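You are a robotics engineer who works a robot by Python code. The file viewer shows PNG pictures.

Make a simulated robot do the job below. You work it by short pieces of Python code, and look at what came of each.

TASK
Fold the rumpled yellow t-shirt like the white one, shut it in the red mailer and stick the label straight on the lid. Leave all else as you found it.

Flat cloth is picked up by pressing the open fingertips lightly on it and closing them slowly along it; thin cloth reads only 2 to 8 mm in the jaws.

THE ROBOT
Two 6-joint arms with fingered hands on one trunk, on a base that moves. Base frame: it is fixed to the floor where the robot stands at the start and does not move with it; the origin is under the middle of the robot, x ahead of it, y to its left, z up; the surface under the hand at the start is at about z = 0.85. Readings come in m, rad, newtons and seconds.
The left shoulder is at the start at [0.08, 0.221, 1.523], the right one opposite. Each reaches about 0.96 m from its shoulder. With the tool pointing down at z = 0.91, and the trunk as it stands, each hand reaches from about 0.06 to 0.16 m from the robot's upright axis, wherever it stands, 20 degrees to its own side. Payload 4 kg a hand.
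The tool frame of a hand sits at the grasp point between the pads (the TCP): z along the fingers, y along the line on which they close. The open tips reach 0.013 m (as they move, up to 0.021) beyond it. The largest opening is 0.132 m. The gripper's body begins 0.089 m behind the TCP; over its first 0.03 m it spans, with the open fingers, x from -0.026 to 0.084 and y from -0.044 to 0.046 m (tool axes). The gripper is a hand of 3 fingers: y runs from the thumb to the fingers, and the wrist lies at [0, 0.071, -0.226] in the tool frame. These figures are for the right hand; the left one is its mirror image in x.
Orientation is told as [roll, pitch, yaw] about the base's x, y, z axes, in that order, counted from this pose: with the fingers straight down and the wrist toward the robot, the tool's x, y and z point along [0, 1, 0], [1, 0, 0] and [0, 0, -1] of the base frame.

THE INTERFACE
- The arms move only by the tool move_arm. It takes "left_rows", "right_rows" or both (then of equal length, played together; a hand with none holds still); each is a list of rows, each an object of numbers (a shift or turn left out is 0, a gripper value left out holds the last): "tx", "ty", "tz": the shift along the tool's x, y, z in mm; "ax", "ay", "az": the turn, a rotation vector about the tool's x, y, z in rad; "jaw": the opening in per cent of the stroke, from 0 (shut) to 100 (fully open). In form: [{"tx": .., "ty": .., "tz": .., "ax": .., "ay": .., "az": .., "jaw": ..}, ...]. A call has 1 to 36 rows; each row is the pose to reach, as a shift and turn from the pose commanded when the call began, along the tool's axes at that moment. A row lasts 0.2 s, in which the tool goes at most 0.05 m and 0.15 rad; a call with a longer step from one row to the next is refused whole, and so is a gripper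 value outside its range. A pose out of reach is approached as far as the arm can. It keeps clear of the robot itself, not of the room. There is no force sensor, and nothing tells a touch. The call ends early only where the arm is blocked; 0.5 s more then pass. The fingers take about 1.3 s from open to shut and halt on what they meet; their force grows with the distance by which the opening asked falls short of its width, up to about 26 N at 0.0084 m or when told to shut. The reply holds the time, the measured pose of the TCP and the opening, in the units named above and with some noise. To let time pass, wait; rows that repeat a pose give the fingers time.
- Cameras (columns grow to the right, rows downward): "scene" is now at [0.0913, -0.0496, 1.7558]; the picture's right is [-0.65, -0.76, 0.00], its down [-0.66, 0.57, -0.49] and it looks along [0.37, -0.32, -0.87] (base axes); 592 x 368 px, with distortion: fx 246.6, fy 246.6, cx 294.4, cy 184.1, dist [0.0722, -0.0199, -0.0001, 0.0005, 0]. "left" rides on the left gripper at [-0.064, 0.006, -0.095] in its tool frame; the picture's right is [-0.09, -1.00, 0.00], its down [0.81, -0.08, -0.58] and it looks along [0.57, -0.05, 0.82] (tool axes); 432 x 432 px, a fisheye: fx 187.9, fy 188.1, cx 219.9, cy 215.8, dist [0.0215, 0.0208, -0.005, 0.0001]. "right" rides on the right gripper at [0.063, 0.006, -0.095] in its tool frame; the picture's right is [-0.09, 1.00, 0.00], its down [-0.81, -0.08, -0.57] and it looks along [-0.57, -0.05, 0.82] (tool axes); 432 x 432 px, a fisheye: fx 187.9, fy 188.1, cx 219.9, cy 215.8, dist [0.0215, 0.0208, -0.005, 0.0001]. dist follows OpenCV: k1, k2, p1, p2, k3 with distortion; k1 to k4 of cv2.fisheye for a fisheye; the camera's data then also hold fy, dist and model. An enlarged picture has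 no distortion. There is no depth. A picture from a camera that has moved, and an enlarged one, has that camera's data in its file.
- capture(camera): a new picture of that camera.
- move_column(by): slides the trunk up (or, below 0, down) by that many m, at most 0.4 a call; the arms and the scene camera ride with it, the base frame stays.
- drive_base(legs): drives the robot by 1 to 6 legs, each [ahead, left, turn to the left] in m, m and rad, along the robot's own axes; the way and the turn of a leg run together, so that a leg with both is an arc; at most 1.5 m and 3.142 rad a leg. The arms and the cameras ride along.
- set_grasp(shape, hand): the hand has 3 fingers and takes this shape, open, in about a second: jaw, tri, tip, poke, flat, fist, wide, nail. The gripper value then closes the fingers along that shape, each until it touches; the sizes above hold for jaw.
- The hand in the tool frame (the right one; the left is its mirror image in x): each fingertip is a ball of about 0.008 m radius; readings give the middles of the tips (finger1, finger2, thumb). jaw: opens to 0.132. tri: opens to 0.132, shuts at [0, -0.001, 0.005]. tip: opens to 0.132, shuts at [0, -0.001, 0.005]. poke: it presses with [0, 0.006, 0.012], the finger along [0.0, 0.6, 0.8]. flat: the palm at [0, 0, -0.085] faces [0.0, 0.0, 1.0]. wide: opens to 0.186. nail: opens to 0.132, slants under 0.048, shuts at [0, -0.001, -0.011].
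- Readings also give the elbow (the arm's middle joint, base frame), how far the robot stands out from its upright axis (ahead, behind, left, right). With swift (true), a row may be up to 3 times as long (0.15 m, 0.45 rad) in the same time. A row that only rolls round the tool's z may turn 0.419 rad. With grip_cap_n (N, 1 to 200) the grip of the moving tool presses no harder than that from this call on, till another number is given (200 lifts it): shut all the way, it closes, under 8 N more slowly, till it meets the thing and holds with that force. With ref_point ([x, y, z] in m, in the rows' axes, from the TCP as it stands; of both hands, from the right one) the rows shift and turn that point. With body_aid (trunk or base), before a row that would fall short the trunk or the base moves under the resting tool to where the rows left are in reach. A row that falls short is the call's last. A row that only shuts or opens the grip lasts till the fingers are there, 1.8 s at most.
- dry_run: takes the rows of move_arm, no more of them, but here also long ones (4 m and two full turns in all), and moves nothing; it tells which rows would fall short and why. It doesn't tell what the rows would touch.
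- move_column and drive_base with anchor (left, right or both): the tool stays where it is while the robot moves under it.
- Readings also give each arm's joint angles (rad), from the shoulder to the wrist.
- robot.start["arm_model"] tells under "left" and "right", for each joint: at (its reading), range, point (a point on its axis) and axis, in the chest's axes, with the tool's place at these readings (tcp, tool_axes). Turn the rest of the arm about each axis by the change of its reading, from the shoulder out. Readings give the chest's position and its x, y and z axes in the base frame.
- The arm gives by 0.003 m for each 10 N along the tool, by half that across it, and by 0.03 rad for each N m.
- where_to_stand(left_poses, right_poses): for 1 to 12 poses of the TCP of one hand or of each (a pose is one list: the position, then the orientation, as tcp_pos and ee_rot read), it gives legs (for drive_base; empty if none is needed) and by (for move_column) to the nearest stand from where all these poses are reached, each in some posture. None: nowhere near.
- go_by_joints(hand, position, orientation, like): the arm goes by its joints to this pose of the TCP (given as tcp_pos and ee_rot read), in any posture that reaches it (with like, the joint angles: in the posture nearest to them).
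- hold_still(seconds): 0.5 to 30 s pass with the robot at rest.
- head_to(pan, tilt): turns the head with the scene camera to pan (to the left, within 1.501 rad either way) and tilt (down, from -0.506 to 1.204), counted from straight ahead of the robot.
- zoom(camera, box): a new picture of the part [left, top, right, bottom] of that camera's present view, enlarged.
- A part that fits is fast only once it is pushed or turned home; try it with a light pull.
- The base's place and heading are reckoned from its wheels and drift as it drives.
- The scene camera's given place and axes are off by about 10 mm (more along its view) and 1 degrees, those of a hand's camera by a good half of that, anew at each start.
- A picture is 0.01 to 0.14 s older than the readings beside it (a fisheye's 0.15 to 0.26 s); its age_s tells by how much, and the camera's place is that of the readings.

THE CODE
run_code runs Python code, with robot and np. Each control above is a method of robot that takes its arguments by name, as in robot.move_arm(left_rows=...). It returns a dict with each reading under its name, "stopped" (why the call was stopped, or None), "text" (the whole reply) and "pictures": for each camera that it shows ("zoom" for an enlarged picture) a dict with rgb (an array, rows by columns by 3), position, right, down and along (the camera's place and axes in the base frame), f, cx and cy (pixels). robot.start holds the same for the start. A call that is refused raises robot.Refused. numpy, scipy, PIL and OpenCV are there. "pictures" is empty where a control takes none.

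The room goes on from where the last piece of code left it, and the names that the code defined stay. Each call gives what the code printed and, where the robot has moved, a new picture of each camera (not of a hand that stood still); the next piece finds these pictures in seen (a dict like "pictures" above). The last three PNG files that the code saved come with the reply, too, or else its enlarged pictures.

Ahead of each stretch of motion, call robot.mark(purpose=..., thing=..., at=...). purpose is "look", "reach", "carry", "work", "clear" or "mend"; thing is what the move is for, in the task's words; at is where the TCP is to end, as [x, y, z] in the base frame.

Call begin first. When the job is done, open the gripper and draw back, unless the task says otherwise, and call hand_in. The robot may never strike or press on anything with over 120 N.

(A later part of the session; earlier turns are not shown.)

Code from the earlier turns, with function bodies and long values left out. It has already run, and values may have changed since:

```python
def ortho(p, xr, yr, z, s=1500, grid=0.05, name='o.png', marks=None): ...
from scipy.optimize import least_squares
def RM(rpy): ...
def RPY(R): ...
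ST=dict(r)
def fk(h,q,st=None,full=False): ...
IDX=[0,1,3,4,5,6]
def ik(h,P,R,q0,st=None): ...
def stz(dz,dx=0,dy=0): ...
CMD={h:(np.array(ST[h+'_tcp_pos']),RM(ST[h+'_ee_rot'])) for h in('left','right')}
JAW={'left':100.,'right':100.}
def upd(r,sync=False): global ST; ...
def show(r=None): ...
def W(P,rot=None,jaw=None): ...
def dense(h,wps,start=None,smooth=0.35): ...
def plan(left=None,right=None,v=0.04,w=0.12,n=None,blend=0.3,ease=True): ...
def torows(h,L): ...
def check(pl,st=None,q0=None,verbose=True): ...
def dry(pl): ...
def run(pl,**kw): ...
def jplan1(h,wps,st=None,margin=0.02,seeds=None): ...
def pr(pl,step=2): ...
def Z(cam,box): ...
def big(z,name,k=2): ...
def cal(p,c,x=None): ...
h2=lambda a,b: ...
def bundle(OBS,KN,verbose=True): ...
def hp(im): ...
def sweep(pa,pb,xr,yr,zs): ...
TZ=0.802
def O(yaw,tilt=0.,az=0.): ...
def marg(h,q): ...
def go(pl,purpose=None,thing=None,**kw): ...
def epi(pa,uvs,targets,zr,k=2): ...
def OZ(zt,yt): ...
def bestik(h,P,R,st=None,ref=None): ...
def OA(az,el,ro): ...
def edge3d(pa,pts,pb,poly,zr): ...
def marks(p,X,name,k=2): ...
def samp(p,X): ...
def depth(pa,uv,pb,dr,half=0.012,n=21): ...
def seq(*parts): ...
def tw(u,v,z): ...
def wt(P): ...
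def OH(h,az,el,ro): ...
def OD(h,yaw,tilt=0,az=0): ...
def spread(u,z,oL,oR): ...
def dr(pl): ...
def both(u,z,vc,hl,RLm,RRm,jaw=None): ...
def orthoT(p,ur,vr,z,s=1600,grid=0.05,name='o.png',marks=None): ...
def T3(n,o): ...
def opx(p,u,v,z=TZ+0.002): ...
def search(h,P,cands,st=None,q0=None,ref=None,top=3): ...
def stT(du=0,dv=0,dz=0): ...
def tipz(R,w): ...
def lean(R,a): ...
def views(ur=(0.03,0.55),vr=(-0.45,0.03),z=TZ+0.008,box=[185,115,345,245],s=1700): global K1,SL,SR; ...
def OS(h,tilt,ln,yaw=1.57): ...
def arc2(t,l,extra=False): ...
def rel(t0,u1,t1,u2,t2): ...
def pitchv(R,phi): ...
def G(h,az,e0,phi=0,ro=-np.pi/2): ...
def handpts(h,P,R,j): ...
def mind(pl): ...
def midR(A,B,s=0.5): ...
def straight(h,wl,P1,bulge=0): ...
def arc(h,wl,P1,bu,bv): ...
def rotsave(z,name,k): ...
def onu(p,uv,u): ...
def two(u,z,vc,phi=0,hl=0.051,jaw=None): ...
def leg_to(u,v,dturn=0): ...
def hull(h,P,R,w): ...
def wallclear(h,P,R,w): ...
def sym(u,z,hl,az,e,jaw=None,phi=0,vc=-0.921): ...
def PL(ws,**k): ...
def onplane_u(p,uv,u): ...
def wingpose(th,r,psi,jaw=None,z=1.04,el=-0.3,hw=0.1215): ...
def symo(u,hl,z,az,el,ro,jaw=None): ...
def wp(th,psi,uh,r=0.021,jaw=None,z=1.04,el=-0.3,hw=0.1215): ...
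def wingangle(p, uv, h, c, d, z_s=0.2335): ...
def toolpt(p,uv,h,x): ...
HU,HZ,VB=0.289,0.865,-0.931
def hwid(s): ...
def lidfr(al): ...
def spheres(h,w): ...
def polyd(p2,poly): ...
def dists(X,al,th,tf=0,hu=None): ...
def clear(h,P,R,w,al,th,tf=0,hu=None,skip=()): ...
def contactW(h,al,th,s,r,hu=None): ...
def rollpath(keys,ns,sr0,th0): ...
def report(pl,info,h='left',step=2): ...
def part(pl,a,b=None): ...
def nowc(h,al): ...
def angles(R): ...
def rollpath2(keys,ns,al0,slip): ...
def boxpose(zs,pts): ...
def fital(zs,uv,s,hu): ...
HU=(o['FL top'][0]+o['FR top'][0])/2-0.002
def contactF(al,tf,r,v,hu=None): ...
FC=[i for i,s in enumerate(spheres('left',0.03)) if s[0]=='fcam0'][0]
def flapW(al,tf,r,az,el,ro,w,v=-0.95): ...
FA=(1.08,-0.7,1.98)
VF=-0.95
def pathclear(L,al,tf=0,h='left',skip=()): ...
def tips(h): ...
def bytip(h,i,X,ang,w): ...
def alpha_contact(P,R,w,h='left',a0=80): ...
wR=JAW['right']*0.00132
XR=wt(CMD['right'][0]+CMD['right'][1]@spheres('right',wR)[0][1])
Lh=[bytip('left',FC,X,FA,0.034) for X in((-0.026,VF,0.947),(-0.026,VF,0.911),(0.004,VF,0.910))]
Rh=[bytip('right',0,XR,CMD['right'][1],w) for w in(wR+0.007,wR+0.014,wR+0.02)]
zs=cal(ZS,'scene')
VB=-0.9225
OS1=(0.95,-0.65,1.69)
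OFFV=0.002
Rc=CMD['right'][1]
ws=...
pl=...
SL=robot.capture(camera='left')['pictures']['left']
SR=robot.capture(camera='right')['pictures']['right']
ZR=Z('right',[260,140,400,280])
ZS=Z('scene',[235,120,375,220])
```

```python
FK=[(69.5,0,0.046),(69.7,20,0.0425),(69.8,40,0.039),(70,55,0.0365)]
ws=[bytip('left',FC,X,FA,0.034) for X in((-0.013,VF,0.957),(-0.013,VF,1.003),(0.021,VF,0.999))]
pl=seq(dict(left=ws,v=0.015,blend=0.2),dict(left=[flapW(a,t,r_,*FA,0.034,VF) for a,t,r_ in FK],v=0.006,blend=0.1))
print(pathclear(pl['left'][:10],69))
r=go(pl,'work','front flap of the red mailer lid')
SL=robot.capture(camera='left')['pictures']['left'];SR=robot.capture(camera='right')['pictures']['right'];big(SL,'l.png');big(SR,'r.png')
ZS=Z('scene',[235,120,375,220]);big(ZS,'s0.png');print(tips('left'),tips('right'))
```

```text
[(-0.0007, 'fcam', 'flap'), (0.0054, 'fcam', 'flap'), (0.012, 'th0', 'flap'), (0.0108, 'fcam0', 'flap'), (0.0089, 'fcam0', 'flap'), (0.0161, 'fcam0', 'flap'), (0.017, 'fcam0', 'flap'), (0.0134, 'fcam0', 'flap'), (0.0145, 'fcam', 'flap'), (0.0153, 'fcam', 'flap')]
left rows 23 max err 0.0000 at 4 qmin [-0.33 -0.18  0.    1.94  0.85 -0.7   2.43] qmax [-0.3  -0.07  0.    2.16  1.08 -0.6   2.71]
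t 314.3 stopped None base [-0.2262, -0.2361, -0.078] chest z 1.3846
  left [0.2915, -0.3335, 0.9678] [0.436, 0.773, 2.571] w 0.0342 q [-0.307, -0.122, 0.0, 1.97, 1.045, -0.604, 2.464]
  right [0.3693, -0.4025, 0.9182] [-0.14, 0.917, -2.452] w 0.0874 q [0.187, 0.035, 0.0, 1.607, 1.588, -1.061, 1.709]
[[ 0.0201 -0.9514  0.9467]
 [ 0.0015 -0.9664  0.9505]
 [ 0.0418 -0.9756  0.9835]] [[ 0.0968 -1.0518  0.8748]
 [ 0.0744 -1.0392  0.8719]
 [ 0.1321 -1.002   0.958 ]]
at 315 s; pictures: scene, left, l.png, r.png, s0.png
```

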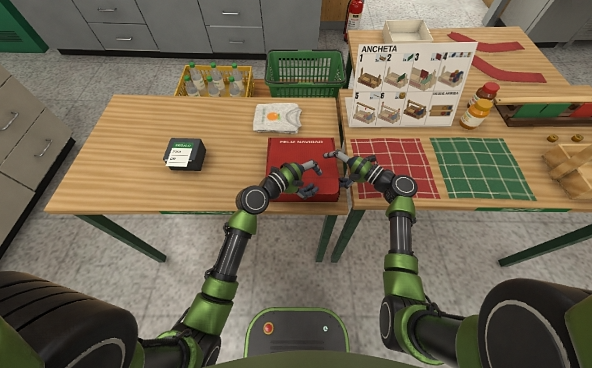

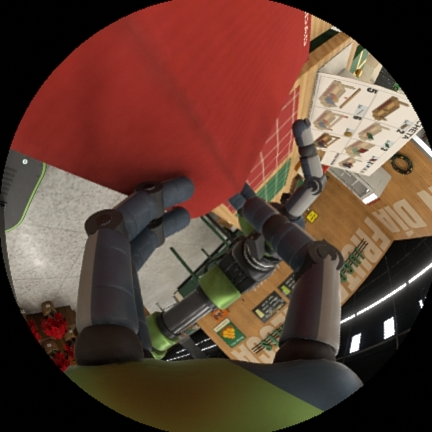

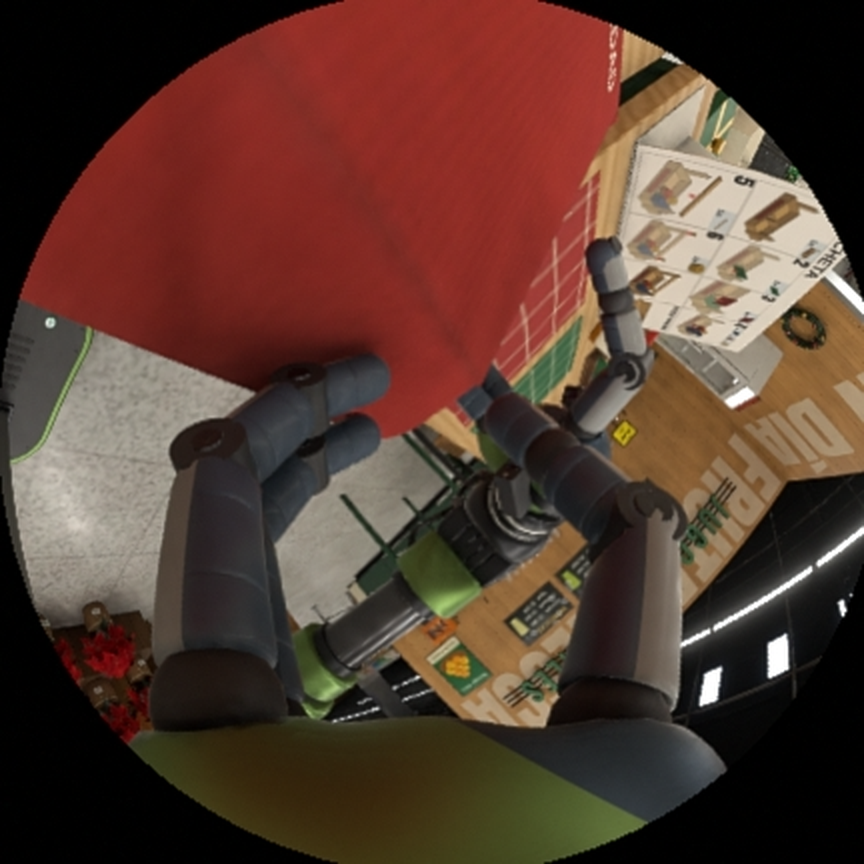

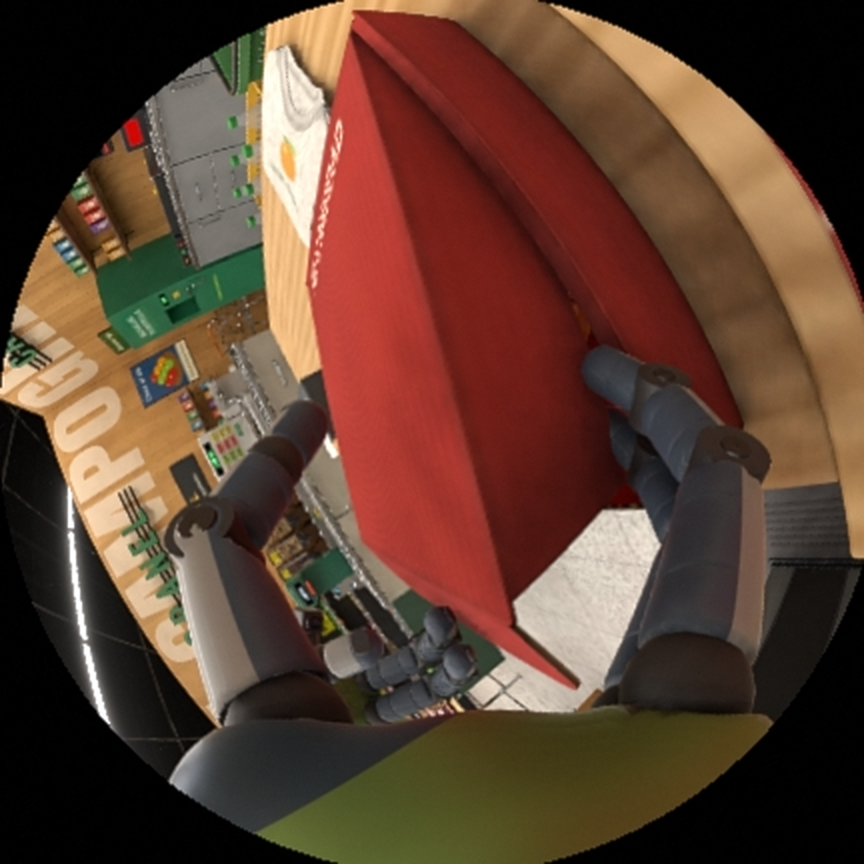

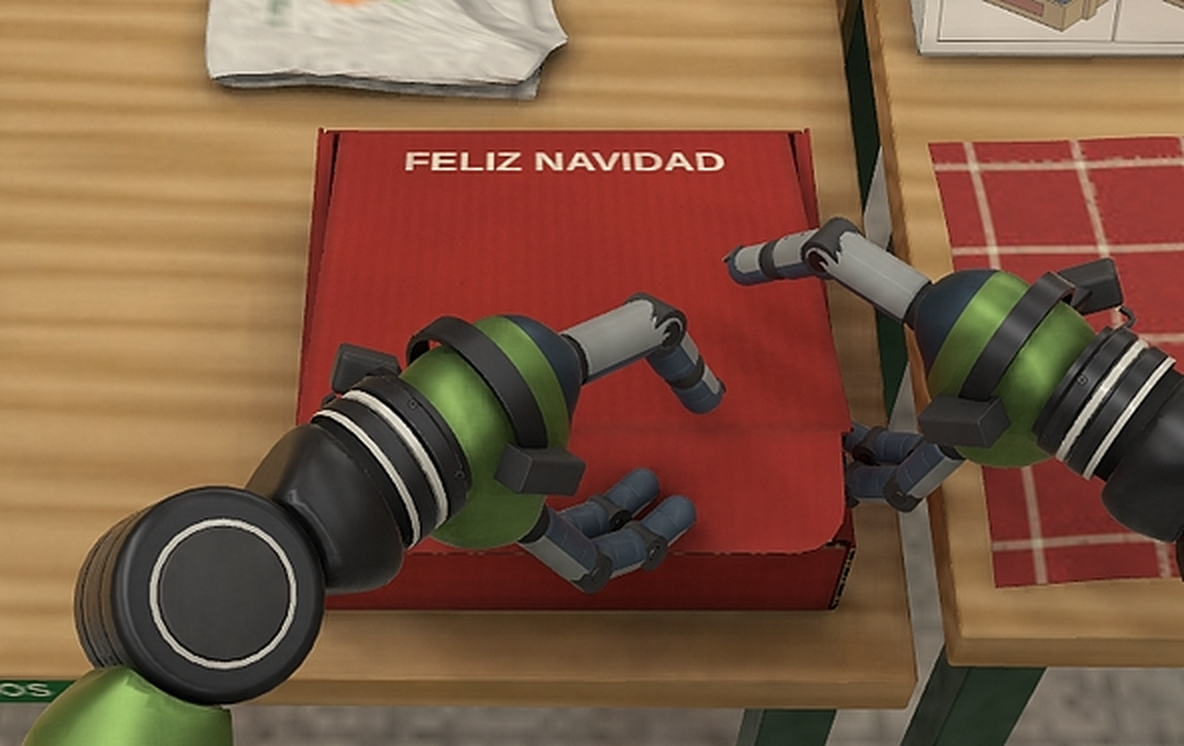

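```python
zs=cal(ZS,'scene');sl,sr=cal(SL,'left'),cal(SR,'right')
print(fital(zs,(851,431),0.26,HU))
c=T3('lid front R',[(zs,h2(851,431)),(sr,h2(514,624))]);e=T3('flap tip R',[(zs,h2(812,549)),(sr,h2(578,687))])
al=np.arctan2(HU-c[0],c[2]-HZ);print(np.degrees(al),np.hypot(HU-c[0],c[2]-HZ),np.degrees(np.arctan2(c[2]-e[2],c[0]-e[0]))+90-np.degrees(al))
X=tips('left')[0]
for a in(72.3,73): print(a,least_squares(lambda x:contactF(np.radians(a),x[0],x[1],X[1])[0]-X,[0.6,0.035]).x*[57.3,1])
o=boxpose(zs,(('NR top',(857,542),0.865),('NR bot',(838,610),TZ),('FL top',(319,129),0.865),('FR top',(809,129),0.865)))
```

```text
(np.float64(72.8), np.float64(-1.0463))
lid front R [ 0.0513 -1.0458  0.942 ] [0.0008 0.0008]
flap tip R [-0.0029 -1.0271  0.929 ] [0.0009 0.0009]
72.73455641037589 0.25935207013000683 30.673935946293653
72.3 [29.5737  0.0308]
73 [23.5648  0.0303]
NR top [ 0.0382 -1.059   0.865 ]
NR bot [ 0.0351 -1.0584  0.802 ]
FL top [ 0.3013 -0.7866  0.865 ]
FR top [ 0.3004 -1.0566  0.865 ]
at 315 s; pictures: none, as the robot has not moved
```

```python
FK=[(72.7,45,0.033,-0.955,0.035),(72.7,62,0.035,-0.961,0.037),(72.6,80,0.036,-0.968,0.039),(72.4,100,0.036,-0.975,0.04)]
Lw=[flapW(a,t,r_,*FA,w,v) for a,t,r_,v,w in FK]
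Rw=[W(CMD['right'][0]+[0,0,-0.002])]*4
pl=plan(left=Lw,right=Rw,v=0.005,blend=0.1)
for (a,t,r_,v,w),(P,R,j) in zip(FK,Lw): print(t,clear('left',P,R,w,np.radians(a),1.57,np.radians(t),skip=[('fcam0','flap')])[:2])
print(min(mind(pl)))
r=go(pl,'work','front flap of the red mailer lid')
SL=robot.capture(camera='left')['pictures']['left'];SR=robot.capture(camera='right')['pictures']['right'];big(SL,'l.png');big(SR,'r.png')
ZS=Z('scene',[235,120,375,220]);big(ZS,'s0.png');print(tips('left'),tips('right'))
```

```text
45 [(0.0031, 'fcam', 'flap'), (0.0071, 'fcam', 'flap')]
62 [(0.0039, 'fcam', 'flap'), (0.0086, 'fcam', 'flap')]
80 [(0.0042, 'fcam', 'flap'), (0.0052, 'th0', 'flap')]
100 [(0.0025, 'th0', 'lid'), (0.0039, 'fcam', 'flap')]
0.06
left rows 12 max err 0.0000 at 1 qmin [-0.35 -0.11  0.    1.79  1.08 -0.6   2.33] qmax [-0.3  -0.05  0.    1.94  1.16 -0.51  2.43]
right rows 12 max err 0.0000 at 2 qmin [ 0.18  0.05  0.    1.58  1.59 -1.05  1.71] qmax [ 0.18  0.05  0.    1.58  1.59 -1.05  1.71]
t 317.8 stopped None base [-0.2262, -0.2361, -0.078] chest z 1.3844
  left [0.3044, -0.3574, 0.9405] [0.442, 0.787, 2.569] w 0.0474 q [-0.354, -0.072, 0.0, 1.827, 1.161, -0.52, 2.325]
  right [0.3713, -0.4041, 0.9193] [-0.111, 0.921, -2.425] w 0.0875 q [0.188, 0.044, 0.0, 1.6, 1.588, -1.066, 1.695]
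[[ 0.0212 -0.9672  0.9026]
 [ 0.0119 -0.9879  0.9167]
 [ 0.0532 -0.9949  0.9547]] [[ 0.0982 -1.0553  0.8729]
 [ 0.0808 -1.0392  0.8754]
 [ 0.1335 -1.003   0.9593]]
at 318 s; pictures: scene, left, l.png, r.png, s0.png
```

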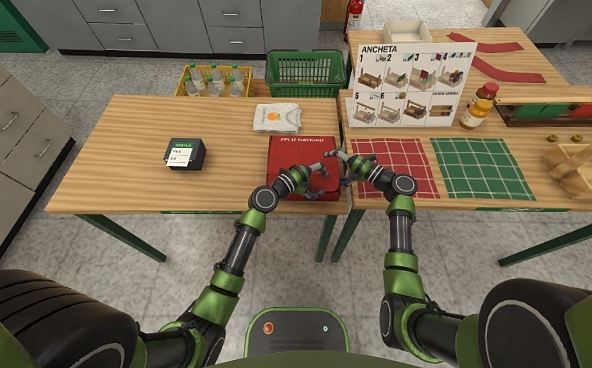

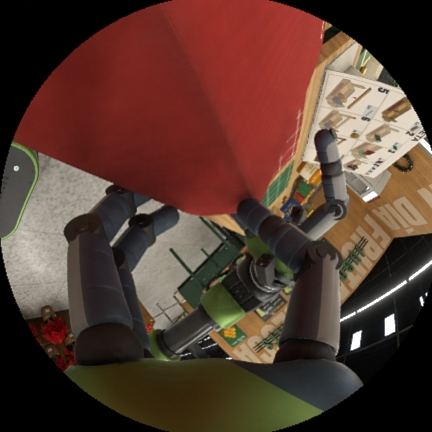

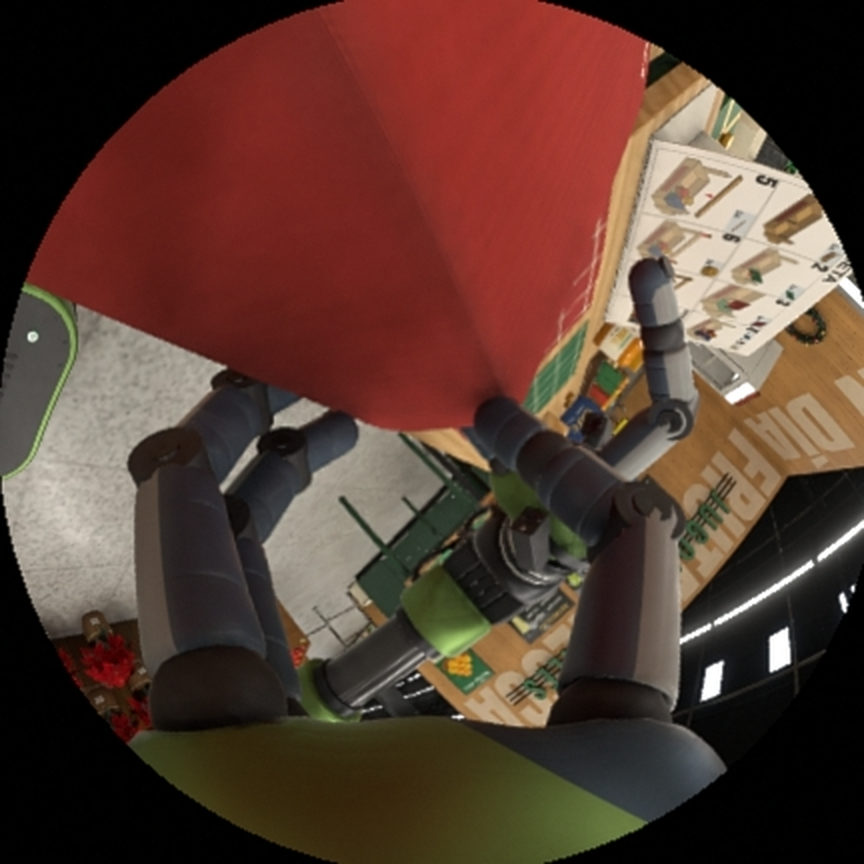

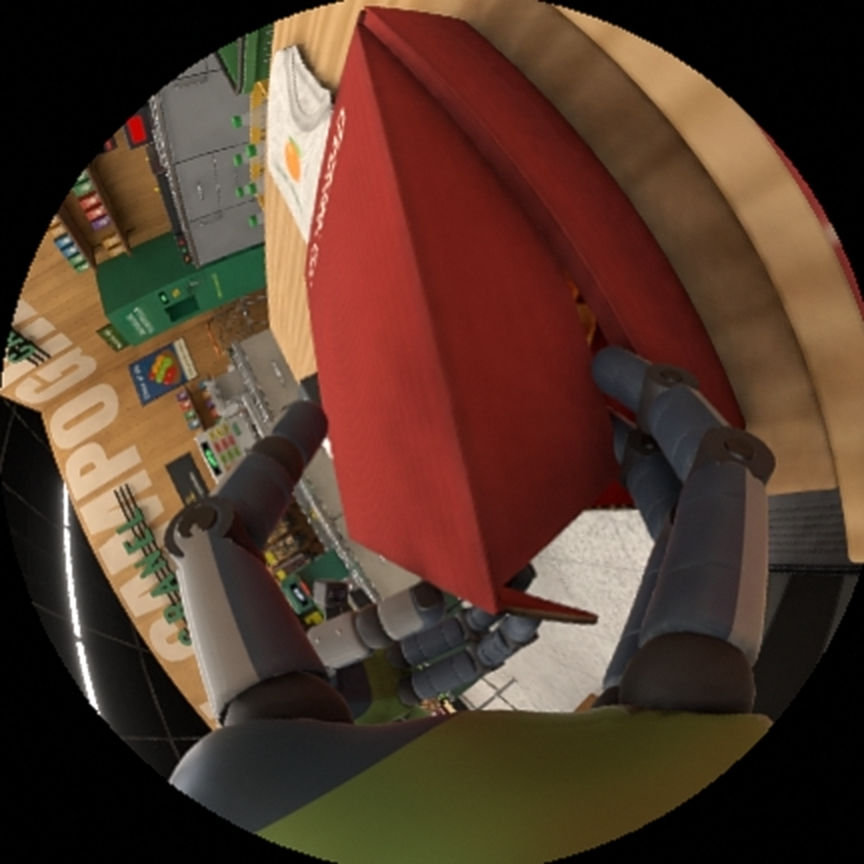

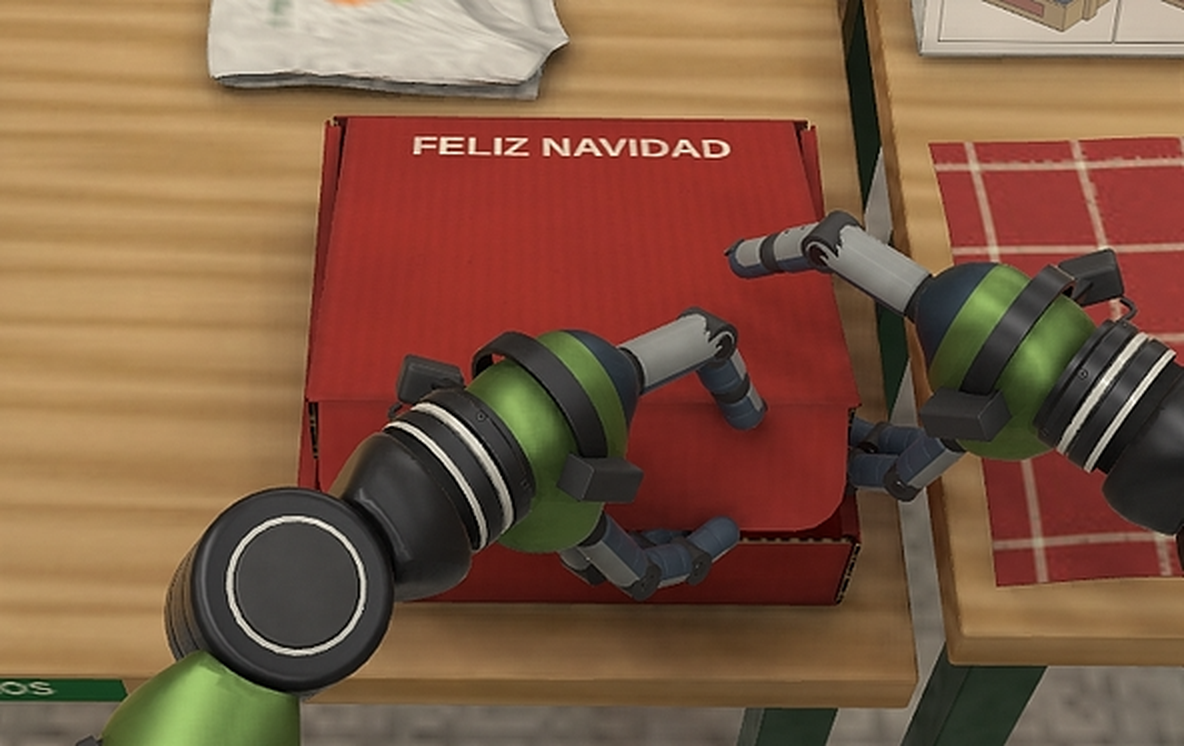

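```python
zs=cal(ZS,'scene');sl,sr=cal(SL,'left'),cal(SR,'right')
c=T3('lid front R',[(zs,h2(860,407)),(sr,h2(498,612))]);e=T3('flap tip R',[(zs,h2(815,528)),(sr,h2(596,619))])
hR=T3('hinge R',[(zs,h2(806,122)),(sr,h2(361,18))]);T3('wall FR',[(zs,h2(817,125)),(sr,h2(367,7))])
al=np.arctan2(hR[0]-c[0],c[2]-HZ);print(np.degrees(al),np.degrees(np.arctan2(c[2]-e[2],c[0]-e[0]))+90-np.degrees(al))
o=boxpose(zs,(('NR top',(861,540),0.865),('NR bot',(842,604),TZ),('FL top',(325,122),0.865),('FR top',(817,125),0.865),('hinge L',(340,116),0.866),('hinge R',(800,120),0.866)))
Z1=Z('scene',[258,128,296,152]);big(Z1,'a1.png');Z2=Z('scene',[312,128,350,152]);big(Z2,'a2.png');ZR=Z('right',[150,2,240,92]);big(ZR,'a3.png')
```

```text
lid front R [ 0.0599 -1.0489  0.9477] [0.0011 0.0011]
flap tip R [ 0.018  -1.0307  0.9115] [0.0003 0.0003]
hinge R [ 0.3027 -1.0539  0.8673] [0.0006 0.0006]
wall FR [ 0.3022 -1.0603  0.8658] [0.0003 0.0003]
71.18281083276473 59.7535207855516
NR top [ 0.0386 -1.0603  0.865 ]
NR bot [ 0.0378 -1.06    0.802 ]
FL top [ 0.3062 -0.7885  0.865 ]
FR top [ 0.3033 -1.0606  0.865 ]
hinge L [ 0.3097 -0.7968  0.866 ]
hinge R [ 0.3061 -1.0514  0.866 ]
at 318 s; pictures: a1.png, a2.png, a3.png
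```

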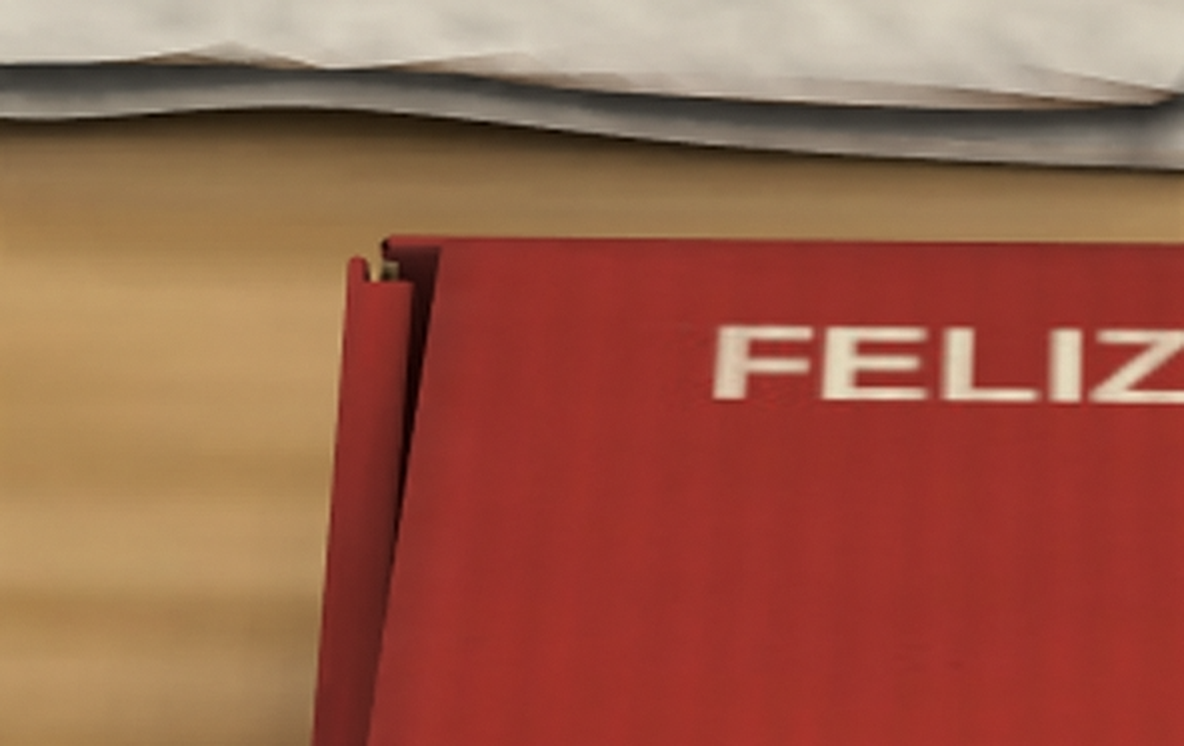

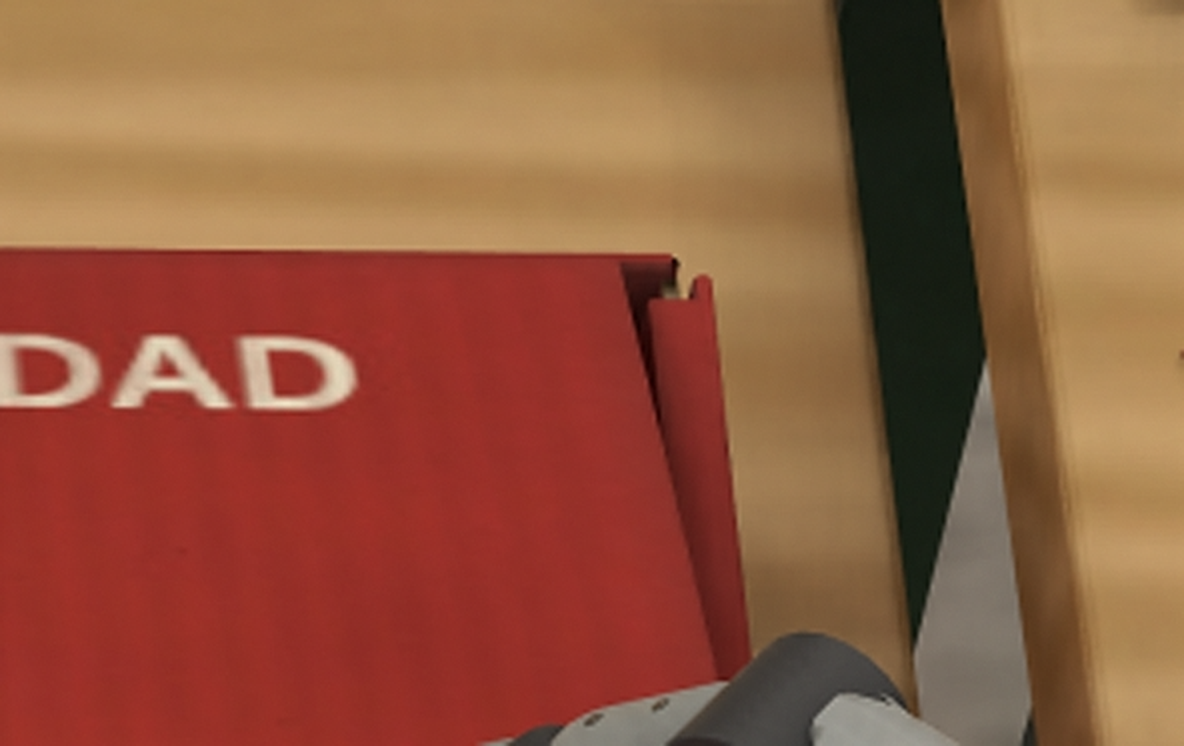

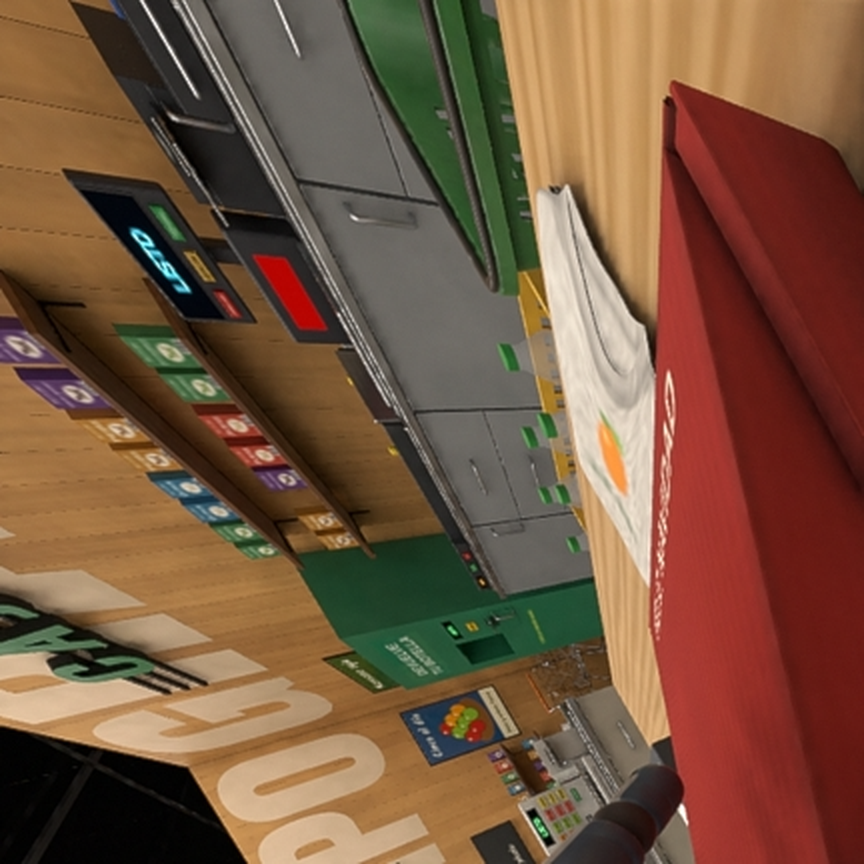

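```python
HU=0.302;VB=-0.9245;VF=-0.975
X0=wt(CMD['left'][0]+CMD['left'][1]@spheres('left',0.04)[FC][1]);print(X0)
ws=[bytip('left',FC,X,FA,0.044) for X in((0.012,VF,0.905),(-0.010,VF,0.915),(-0.012,VF,0.945),(0.002,VF,0.958))]
pl=plan(left=ws,v=0.010,blend=0.2)
print([clear('left',P,R,j*0.00132,np.radians(71.5),1.57,np.radians(40))[0] for P,R,j in pl['left']])
r=go(pl,'mend','front flap of the red mailer lid')
SL=robot.capture(camera='left')['pictures']['left'];SR=robot.capture(camera='right')['pictures']['right'];big(SL,'l.png');big(SR,'r.png')
ZS=Z('scene',[235,120,375,220]);big(ZS,'s0.png');print(tips('left'),tips('right'))
```

```text
[ 0.0379 -0.975   0.9089]
[(-0.0106, 'fcam', 'flap'), (-0.0062, 'fcam', 'flap'), (-0.0023, 'th0', 'flap'), (0.0026, 'th0', 'flap'), (0.0062, 'fcam', 'flap'), (0.0075, 'fcam0', 'flap'), (0.0055, 'fcam0', 'flap'), (0.0081, 'fcam0', 'flap'), (0.0138, 'fcam0', 'flap'), (0.017, 'fcam0', 'flap'), (0.0196, 'fcam0', 'flap'), (0.0205, 'fcam0', 'flap')]
left rows 12 max err 0.0000 at 0 qmin [-0.41 -0.15  0.    1.79  0.89 -0.56  2.33] qmax [-0.36 -0.05  0.    2.    1.15 -0.48  2.62]
t 320.8 stopped None base [-0.2262, -0.2361, -0.078] chest z 1.3836
  left [0.2753, -0.3583, 0.9858] [0.435, 0.776, 2.569] w 0.0449 q [-0.398, -0.124, 0.0, 2.026, 0.885, -0.56, 2.623]
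  right [0.3713, -0.4044, 0.9191] [-0.134, 0.91, -2.447] w 0.087 q [0.187, 0.04, 0.0, 1.611, 1.576, -1.063, 1.721]
[[ 0.0009 -0.9751  0.9573]
 [-0.0157 -0.9913  0.9656]
 [ 0.0314 -1.0041  1.0051]] [[ 0.0972 -1.0547  0.8738]
 [ 0.079  -1.0384  0.8757]
 [ 0.1343 -1.0034  0.9587]]
at 321 s; pictures: scene, left, l.png, r.png, s0.png
```

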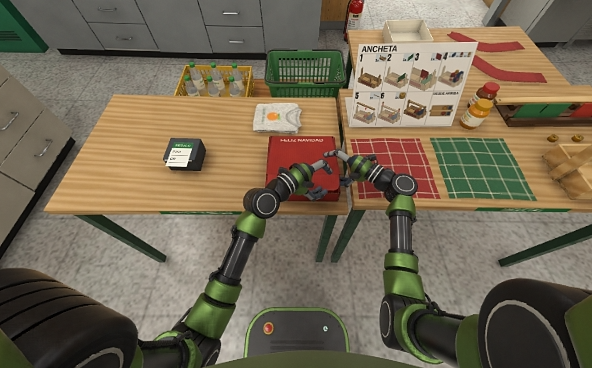

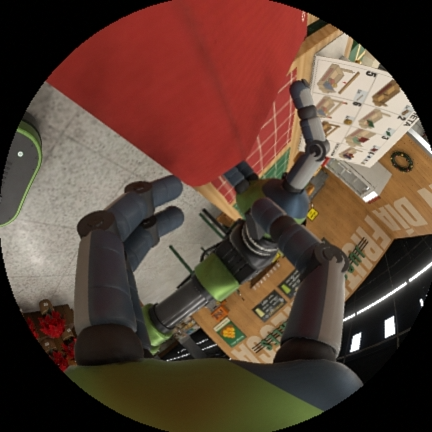

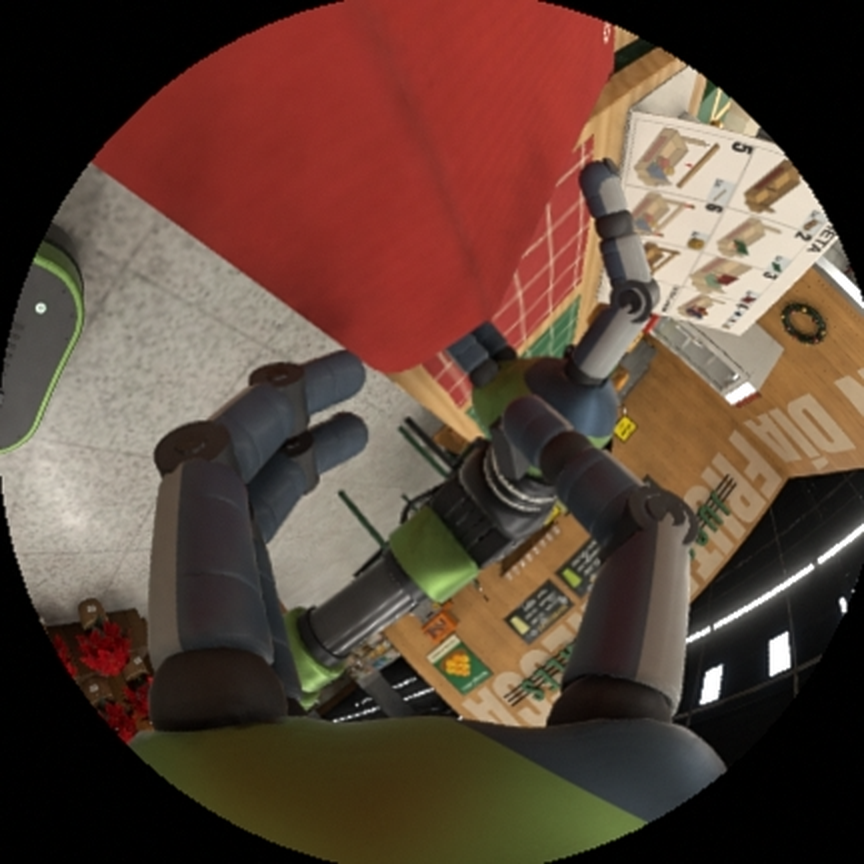

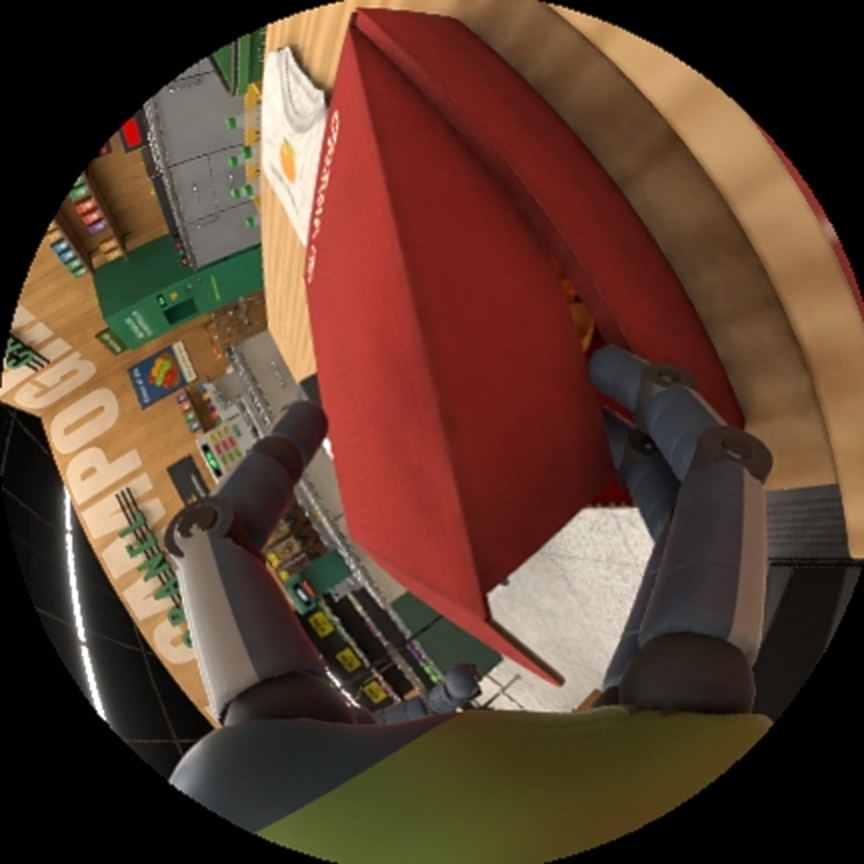

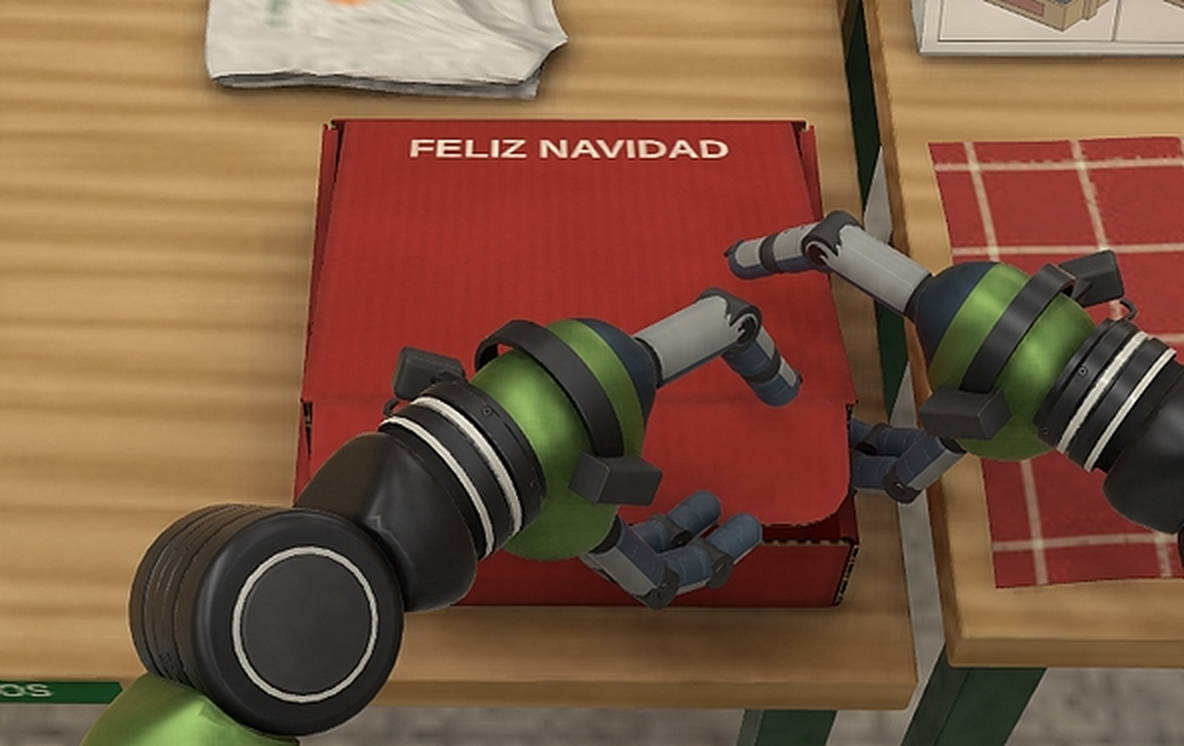

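```python
zs=cal(ZS,'scene');sl,sr=cal(SL,'left'),cal(SR,'right')
c=T3('lid front R',[(zs,h2(857,403)),(sr,h2(488,619))]);e=T3('flap tip R',[(zs,h2(815,522)),(sr,h2(563,685))])
o=boxpose(zs,(('NR top',(859,540),0.865),('NR bot',(840,606),TZ),('FL top',(323,124),0.865),('FR top',(815,126),0.865),('hinge L',(336,120),0.866),('hinge R',(800,121),0.866)))
al=np.arctan2(0.303-c[0],c[2]-HZ);print(np.degrees(al),np.degrees(np.arctan2(c[2]-e[2],c[0]-e[0]))+90-np.degrees(al))
HU=0.304;VB=-0.9235
FK=[(70.5,28,0.046),(72,42,0.044),(72.3,58,0.042),(72.2,75,0.040),(72,92,0.038),(72,108,0.037)]
Lw=[flapW(a,t,r_,*FA,0.044,VF) for a,t,r_ in FK]
for (a,t,r_),(P,R,j) in zip(FK,Lw): print(t,clear('left',P,R,0.044,np.radians(a),1.57,np.radians(t),skip=[('fcam0','flap')])[:2])
plF=plan(left=Lw,right=[W(CMD['right'][0])]*len(Lw),v=0.006,blend=0.1);print(min(mind(plF)),dr(plF))
```

```text
lid front R [ 0.0622 -1.0481  0.949 ] [0.0011 0.0011]
flap tip R [ 0.0076 -1.0281  0.9351] [0.0007 0.0007]
NR top [ 0.0396 -1.0599  0.865 ]
NR bot [ 0.0377 -1.0595  0.802 ]
FL top [ 0.305  -0.7886  0.865 ]
FR top [ 0.3026 -1.0599  0.865 ]
hinge L [ 0.307  -0.7958  0.866 ]
hinge R [ 0.3054 -1.0518  0.866 ]
70.77430236092495 33.42855516401349
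28 [(0.002, 'fcam', 'flap'), (0.0049, 'fcam', 'flap')]
42 [(0.003, 'fcam', 'flap'), (0.0069, 'fcam', 'flap')]
58 [(0.0038, 'fcam', 'flap'), (0.0084, 'fcam', 'flap')]
75 [(0.0041, 'fcam', 'flap'), (0.0078, 'th0', 'flap')]
92 [(0.0041, 'fcam', 'flap'), (0.0048, 'th0', 'lid')]
108 [(0.0036, 'fcam', 'flap'), (0.005, 'th0', 'lid')]
0.048 every row is in reach
left
at 321 s; pictures: scene
```

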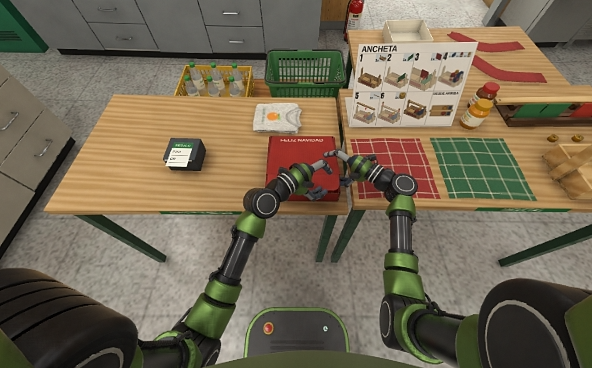

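```python
n=len(plF['left']);k=int(round(n*0.66));print(n,k)
r=go(part(plF,0,k),'work','front flap of the red mailer lid',grip_cap_n=200)
SL=robot.capture(camera='left')['pictures']['left'];SR=robot.capture(camera='right')['pictures']['right'];big(SL,'l.png');big(SR,'r.png')
ZS=Z('scene',[235,120,375,220]);big(ZS,'s0.png');print(tips('left'),tips('right'),wt(CMD['left'][0]+CMD['left'][1]@spheres('left',0.044)[FC][1]))
```

```text
15 10
left rows 10 max err 0.0000 at 4 qmin [-0.39 -0.11  0.    1.85  0.9  -0.57  2.39] qmax [-0.36 -0.07  0.    2.01  1.1  -0.52  2.61]
right rows 10 max err 0.0000 at 0 qmin [ 0.18  0.05  0.    1.58  1.59 -1.05  1.71] qmax [ 0.18  0.05  0.    1.58  1.59 -1.05  1.71]
t 323.5 stopped None base [-0.2262, -0.2362, -0.078] chest z 1.3833
  left [0.2996, -0.3612, 0.9465] [0.439, 0.774, 2.572] w 0.0443 q [-0.37, -0.082, 0.0, 1.864, 1.08, -0.517, 2.409]
  right [0.3709, -0.4044, 0.9187] [-0.13, 0.913, -2.442] w 0.087 q [0.187, 0.04, 0.0, 1.607, 1.58, -1.063, 1.714]
[[ 0.0254 -0.9764  0.9188]
 [ 0.0087 -0.9923  0.9264]
 [ 0.056  -1.005   0.9657]] [[ 0.097  -1.0547  0.8734]
 [ 0.0788 -1.0385  0.8752]
 [ 0.1337 -1.0034  0.9584]] [ 0.0265 -0.975   0.9169]
at 324 s; pictures: scene, left, l.png, r.png, s0.png
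```

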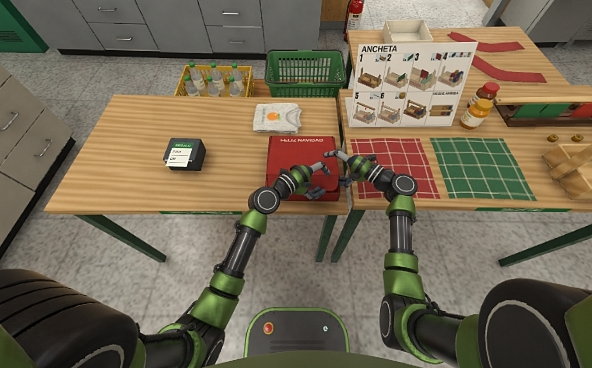

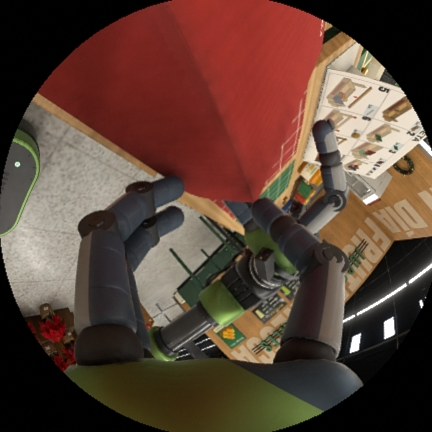

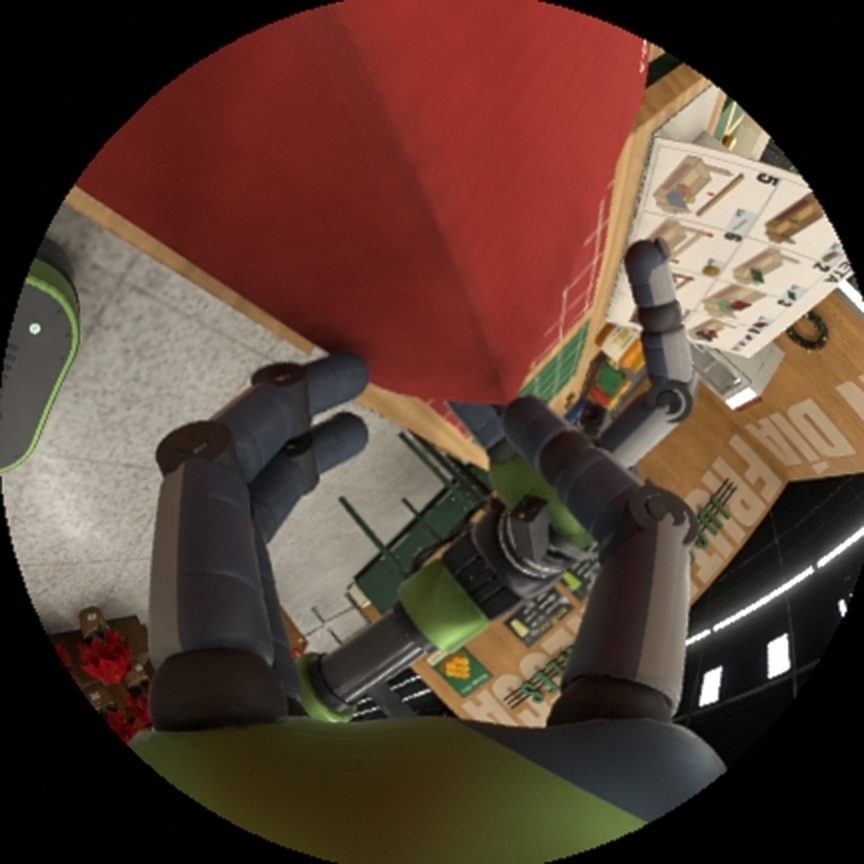

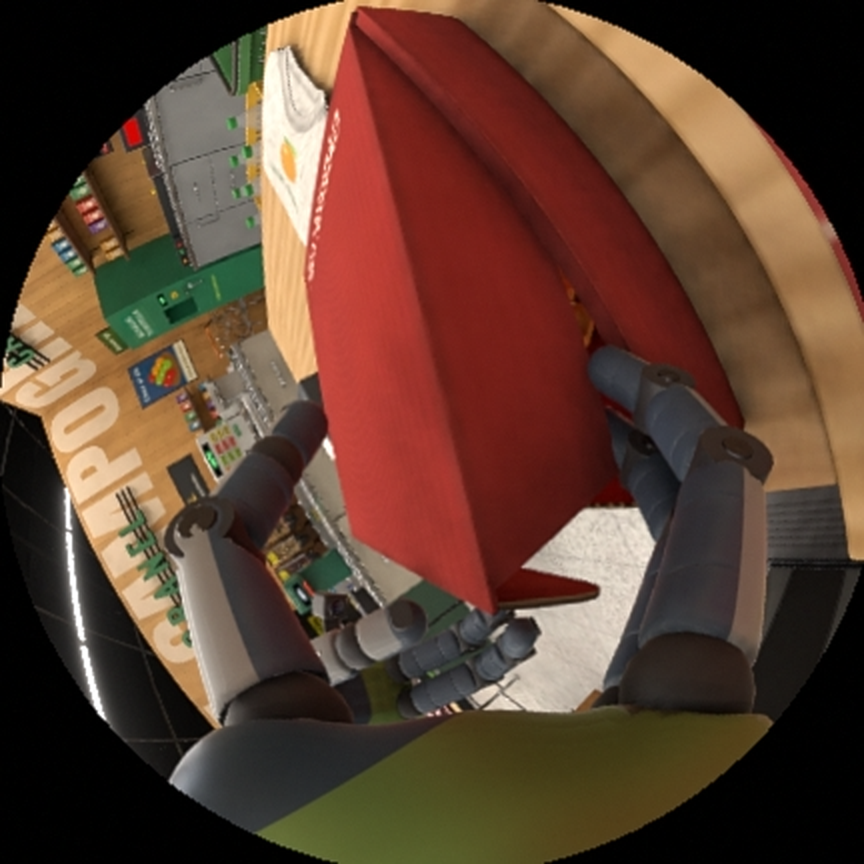

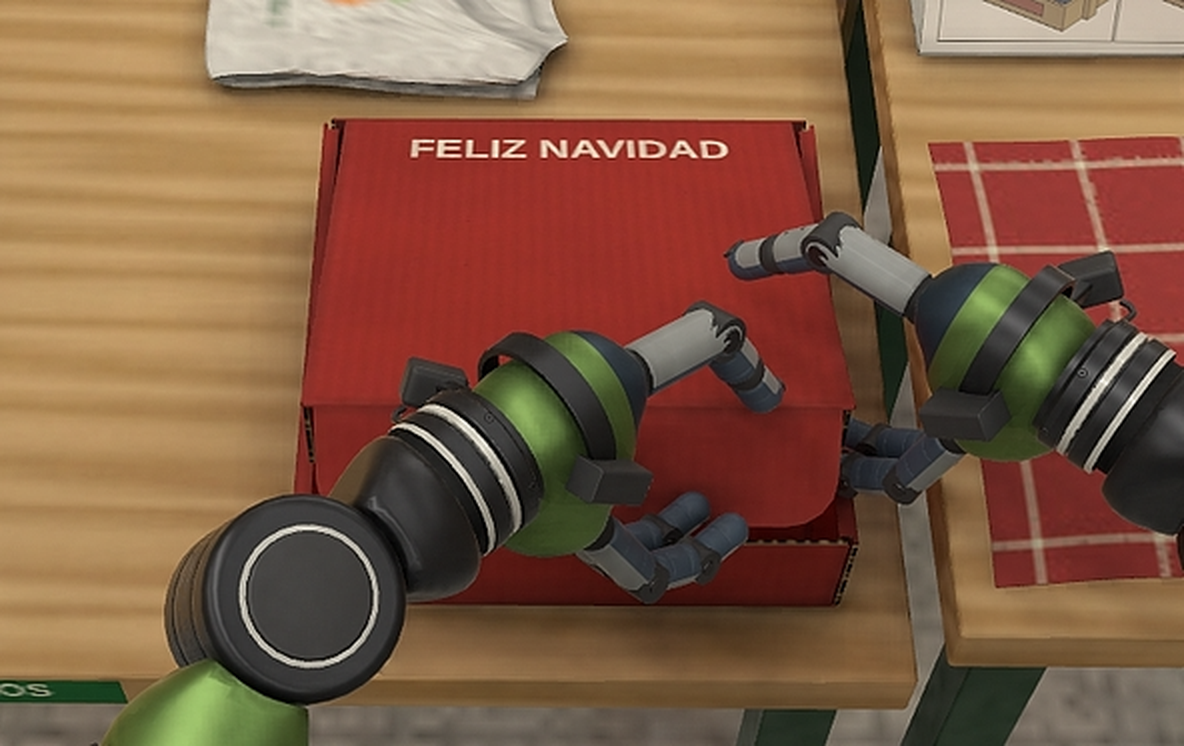

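```python
r=go(part(plF,k),'work','front flap of the red mailer lid')
SL=robot.capture(camera='left')['pictures']['left'];SR=robot.capture(camera='right')['pictures']['right'];big(SL,'l.png');big(SR,'r.png')
ZS=Z('scene',[235,120,375,220]);big(ZS,'s0.png');print(tips('left'),tips('right'),wt(CMD['left'][0]+CMD['left'][1]@spheres('left',0.044)[FC][1]))
```

```text
left rows 5 max err 0.0000 at 4 qmin [-0.36 -0.06  0.    1.76  1.12 -0.53  2.32] qmax [-0.34 -0.02  0.    1.82  1.16 -0.52  2.37]
right rows 5 max err 0.0000 at 0 qmin [ 0.18  0.05  0.    1.58  1.59 -1.05  1.71] qmax [ 0.18  0.05  0.    1.58  1.59 -1.05  1.71]
t 325.3 stopped None base [-0.2262, -0.2361, -0.078] chest z 1.3832
  left [0.32, -0.3622, 0.9367] [0.438, 0.771, 2.57] w 0.046 q [-0.351, -0.03, 0.0, 1.782, 1.136, -0.524, 2.346]
  right [0.3709, -0.4043, 0.9188] [-0.132, 0.91, -2.447] w 0.087 q [0.187, 0.04, 0.0, 1.609, 1.576, -1.063, 1.717]
[[ 0.0423 -0.9742  0.9051]
 [ 0.0291 -0.9916  0.9166]
 [ 0.0764 -1.0044  0.9559]] [[ 0.0968 -1.0546  0.8735]
 [ 0.0786 -1.0384  0.8754]
 [ 0.1339 -1.0034  0.9584]] [ 0.0482 -0.975   0.908 ]
at 326 s; pictures: scene, left, l.png, r.png, s0.png
```

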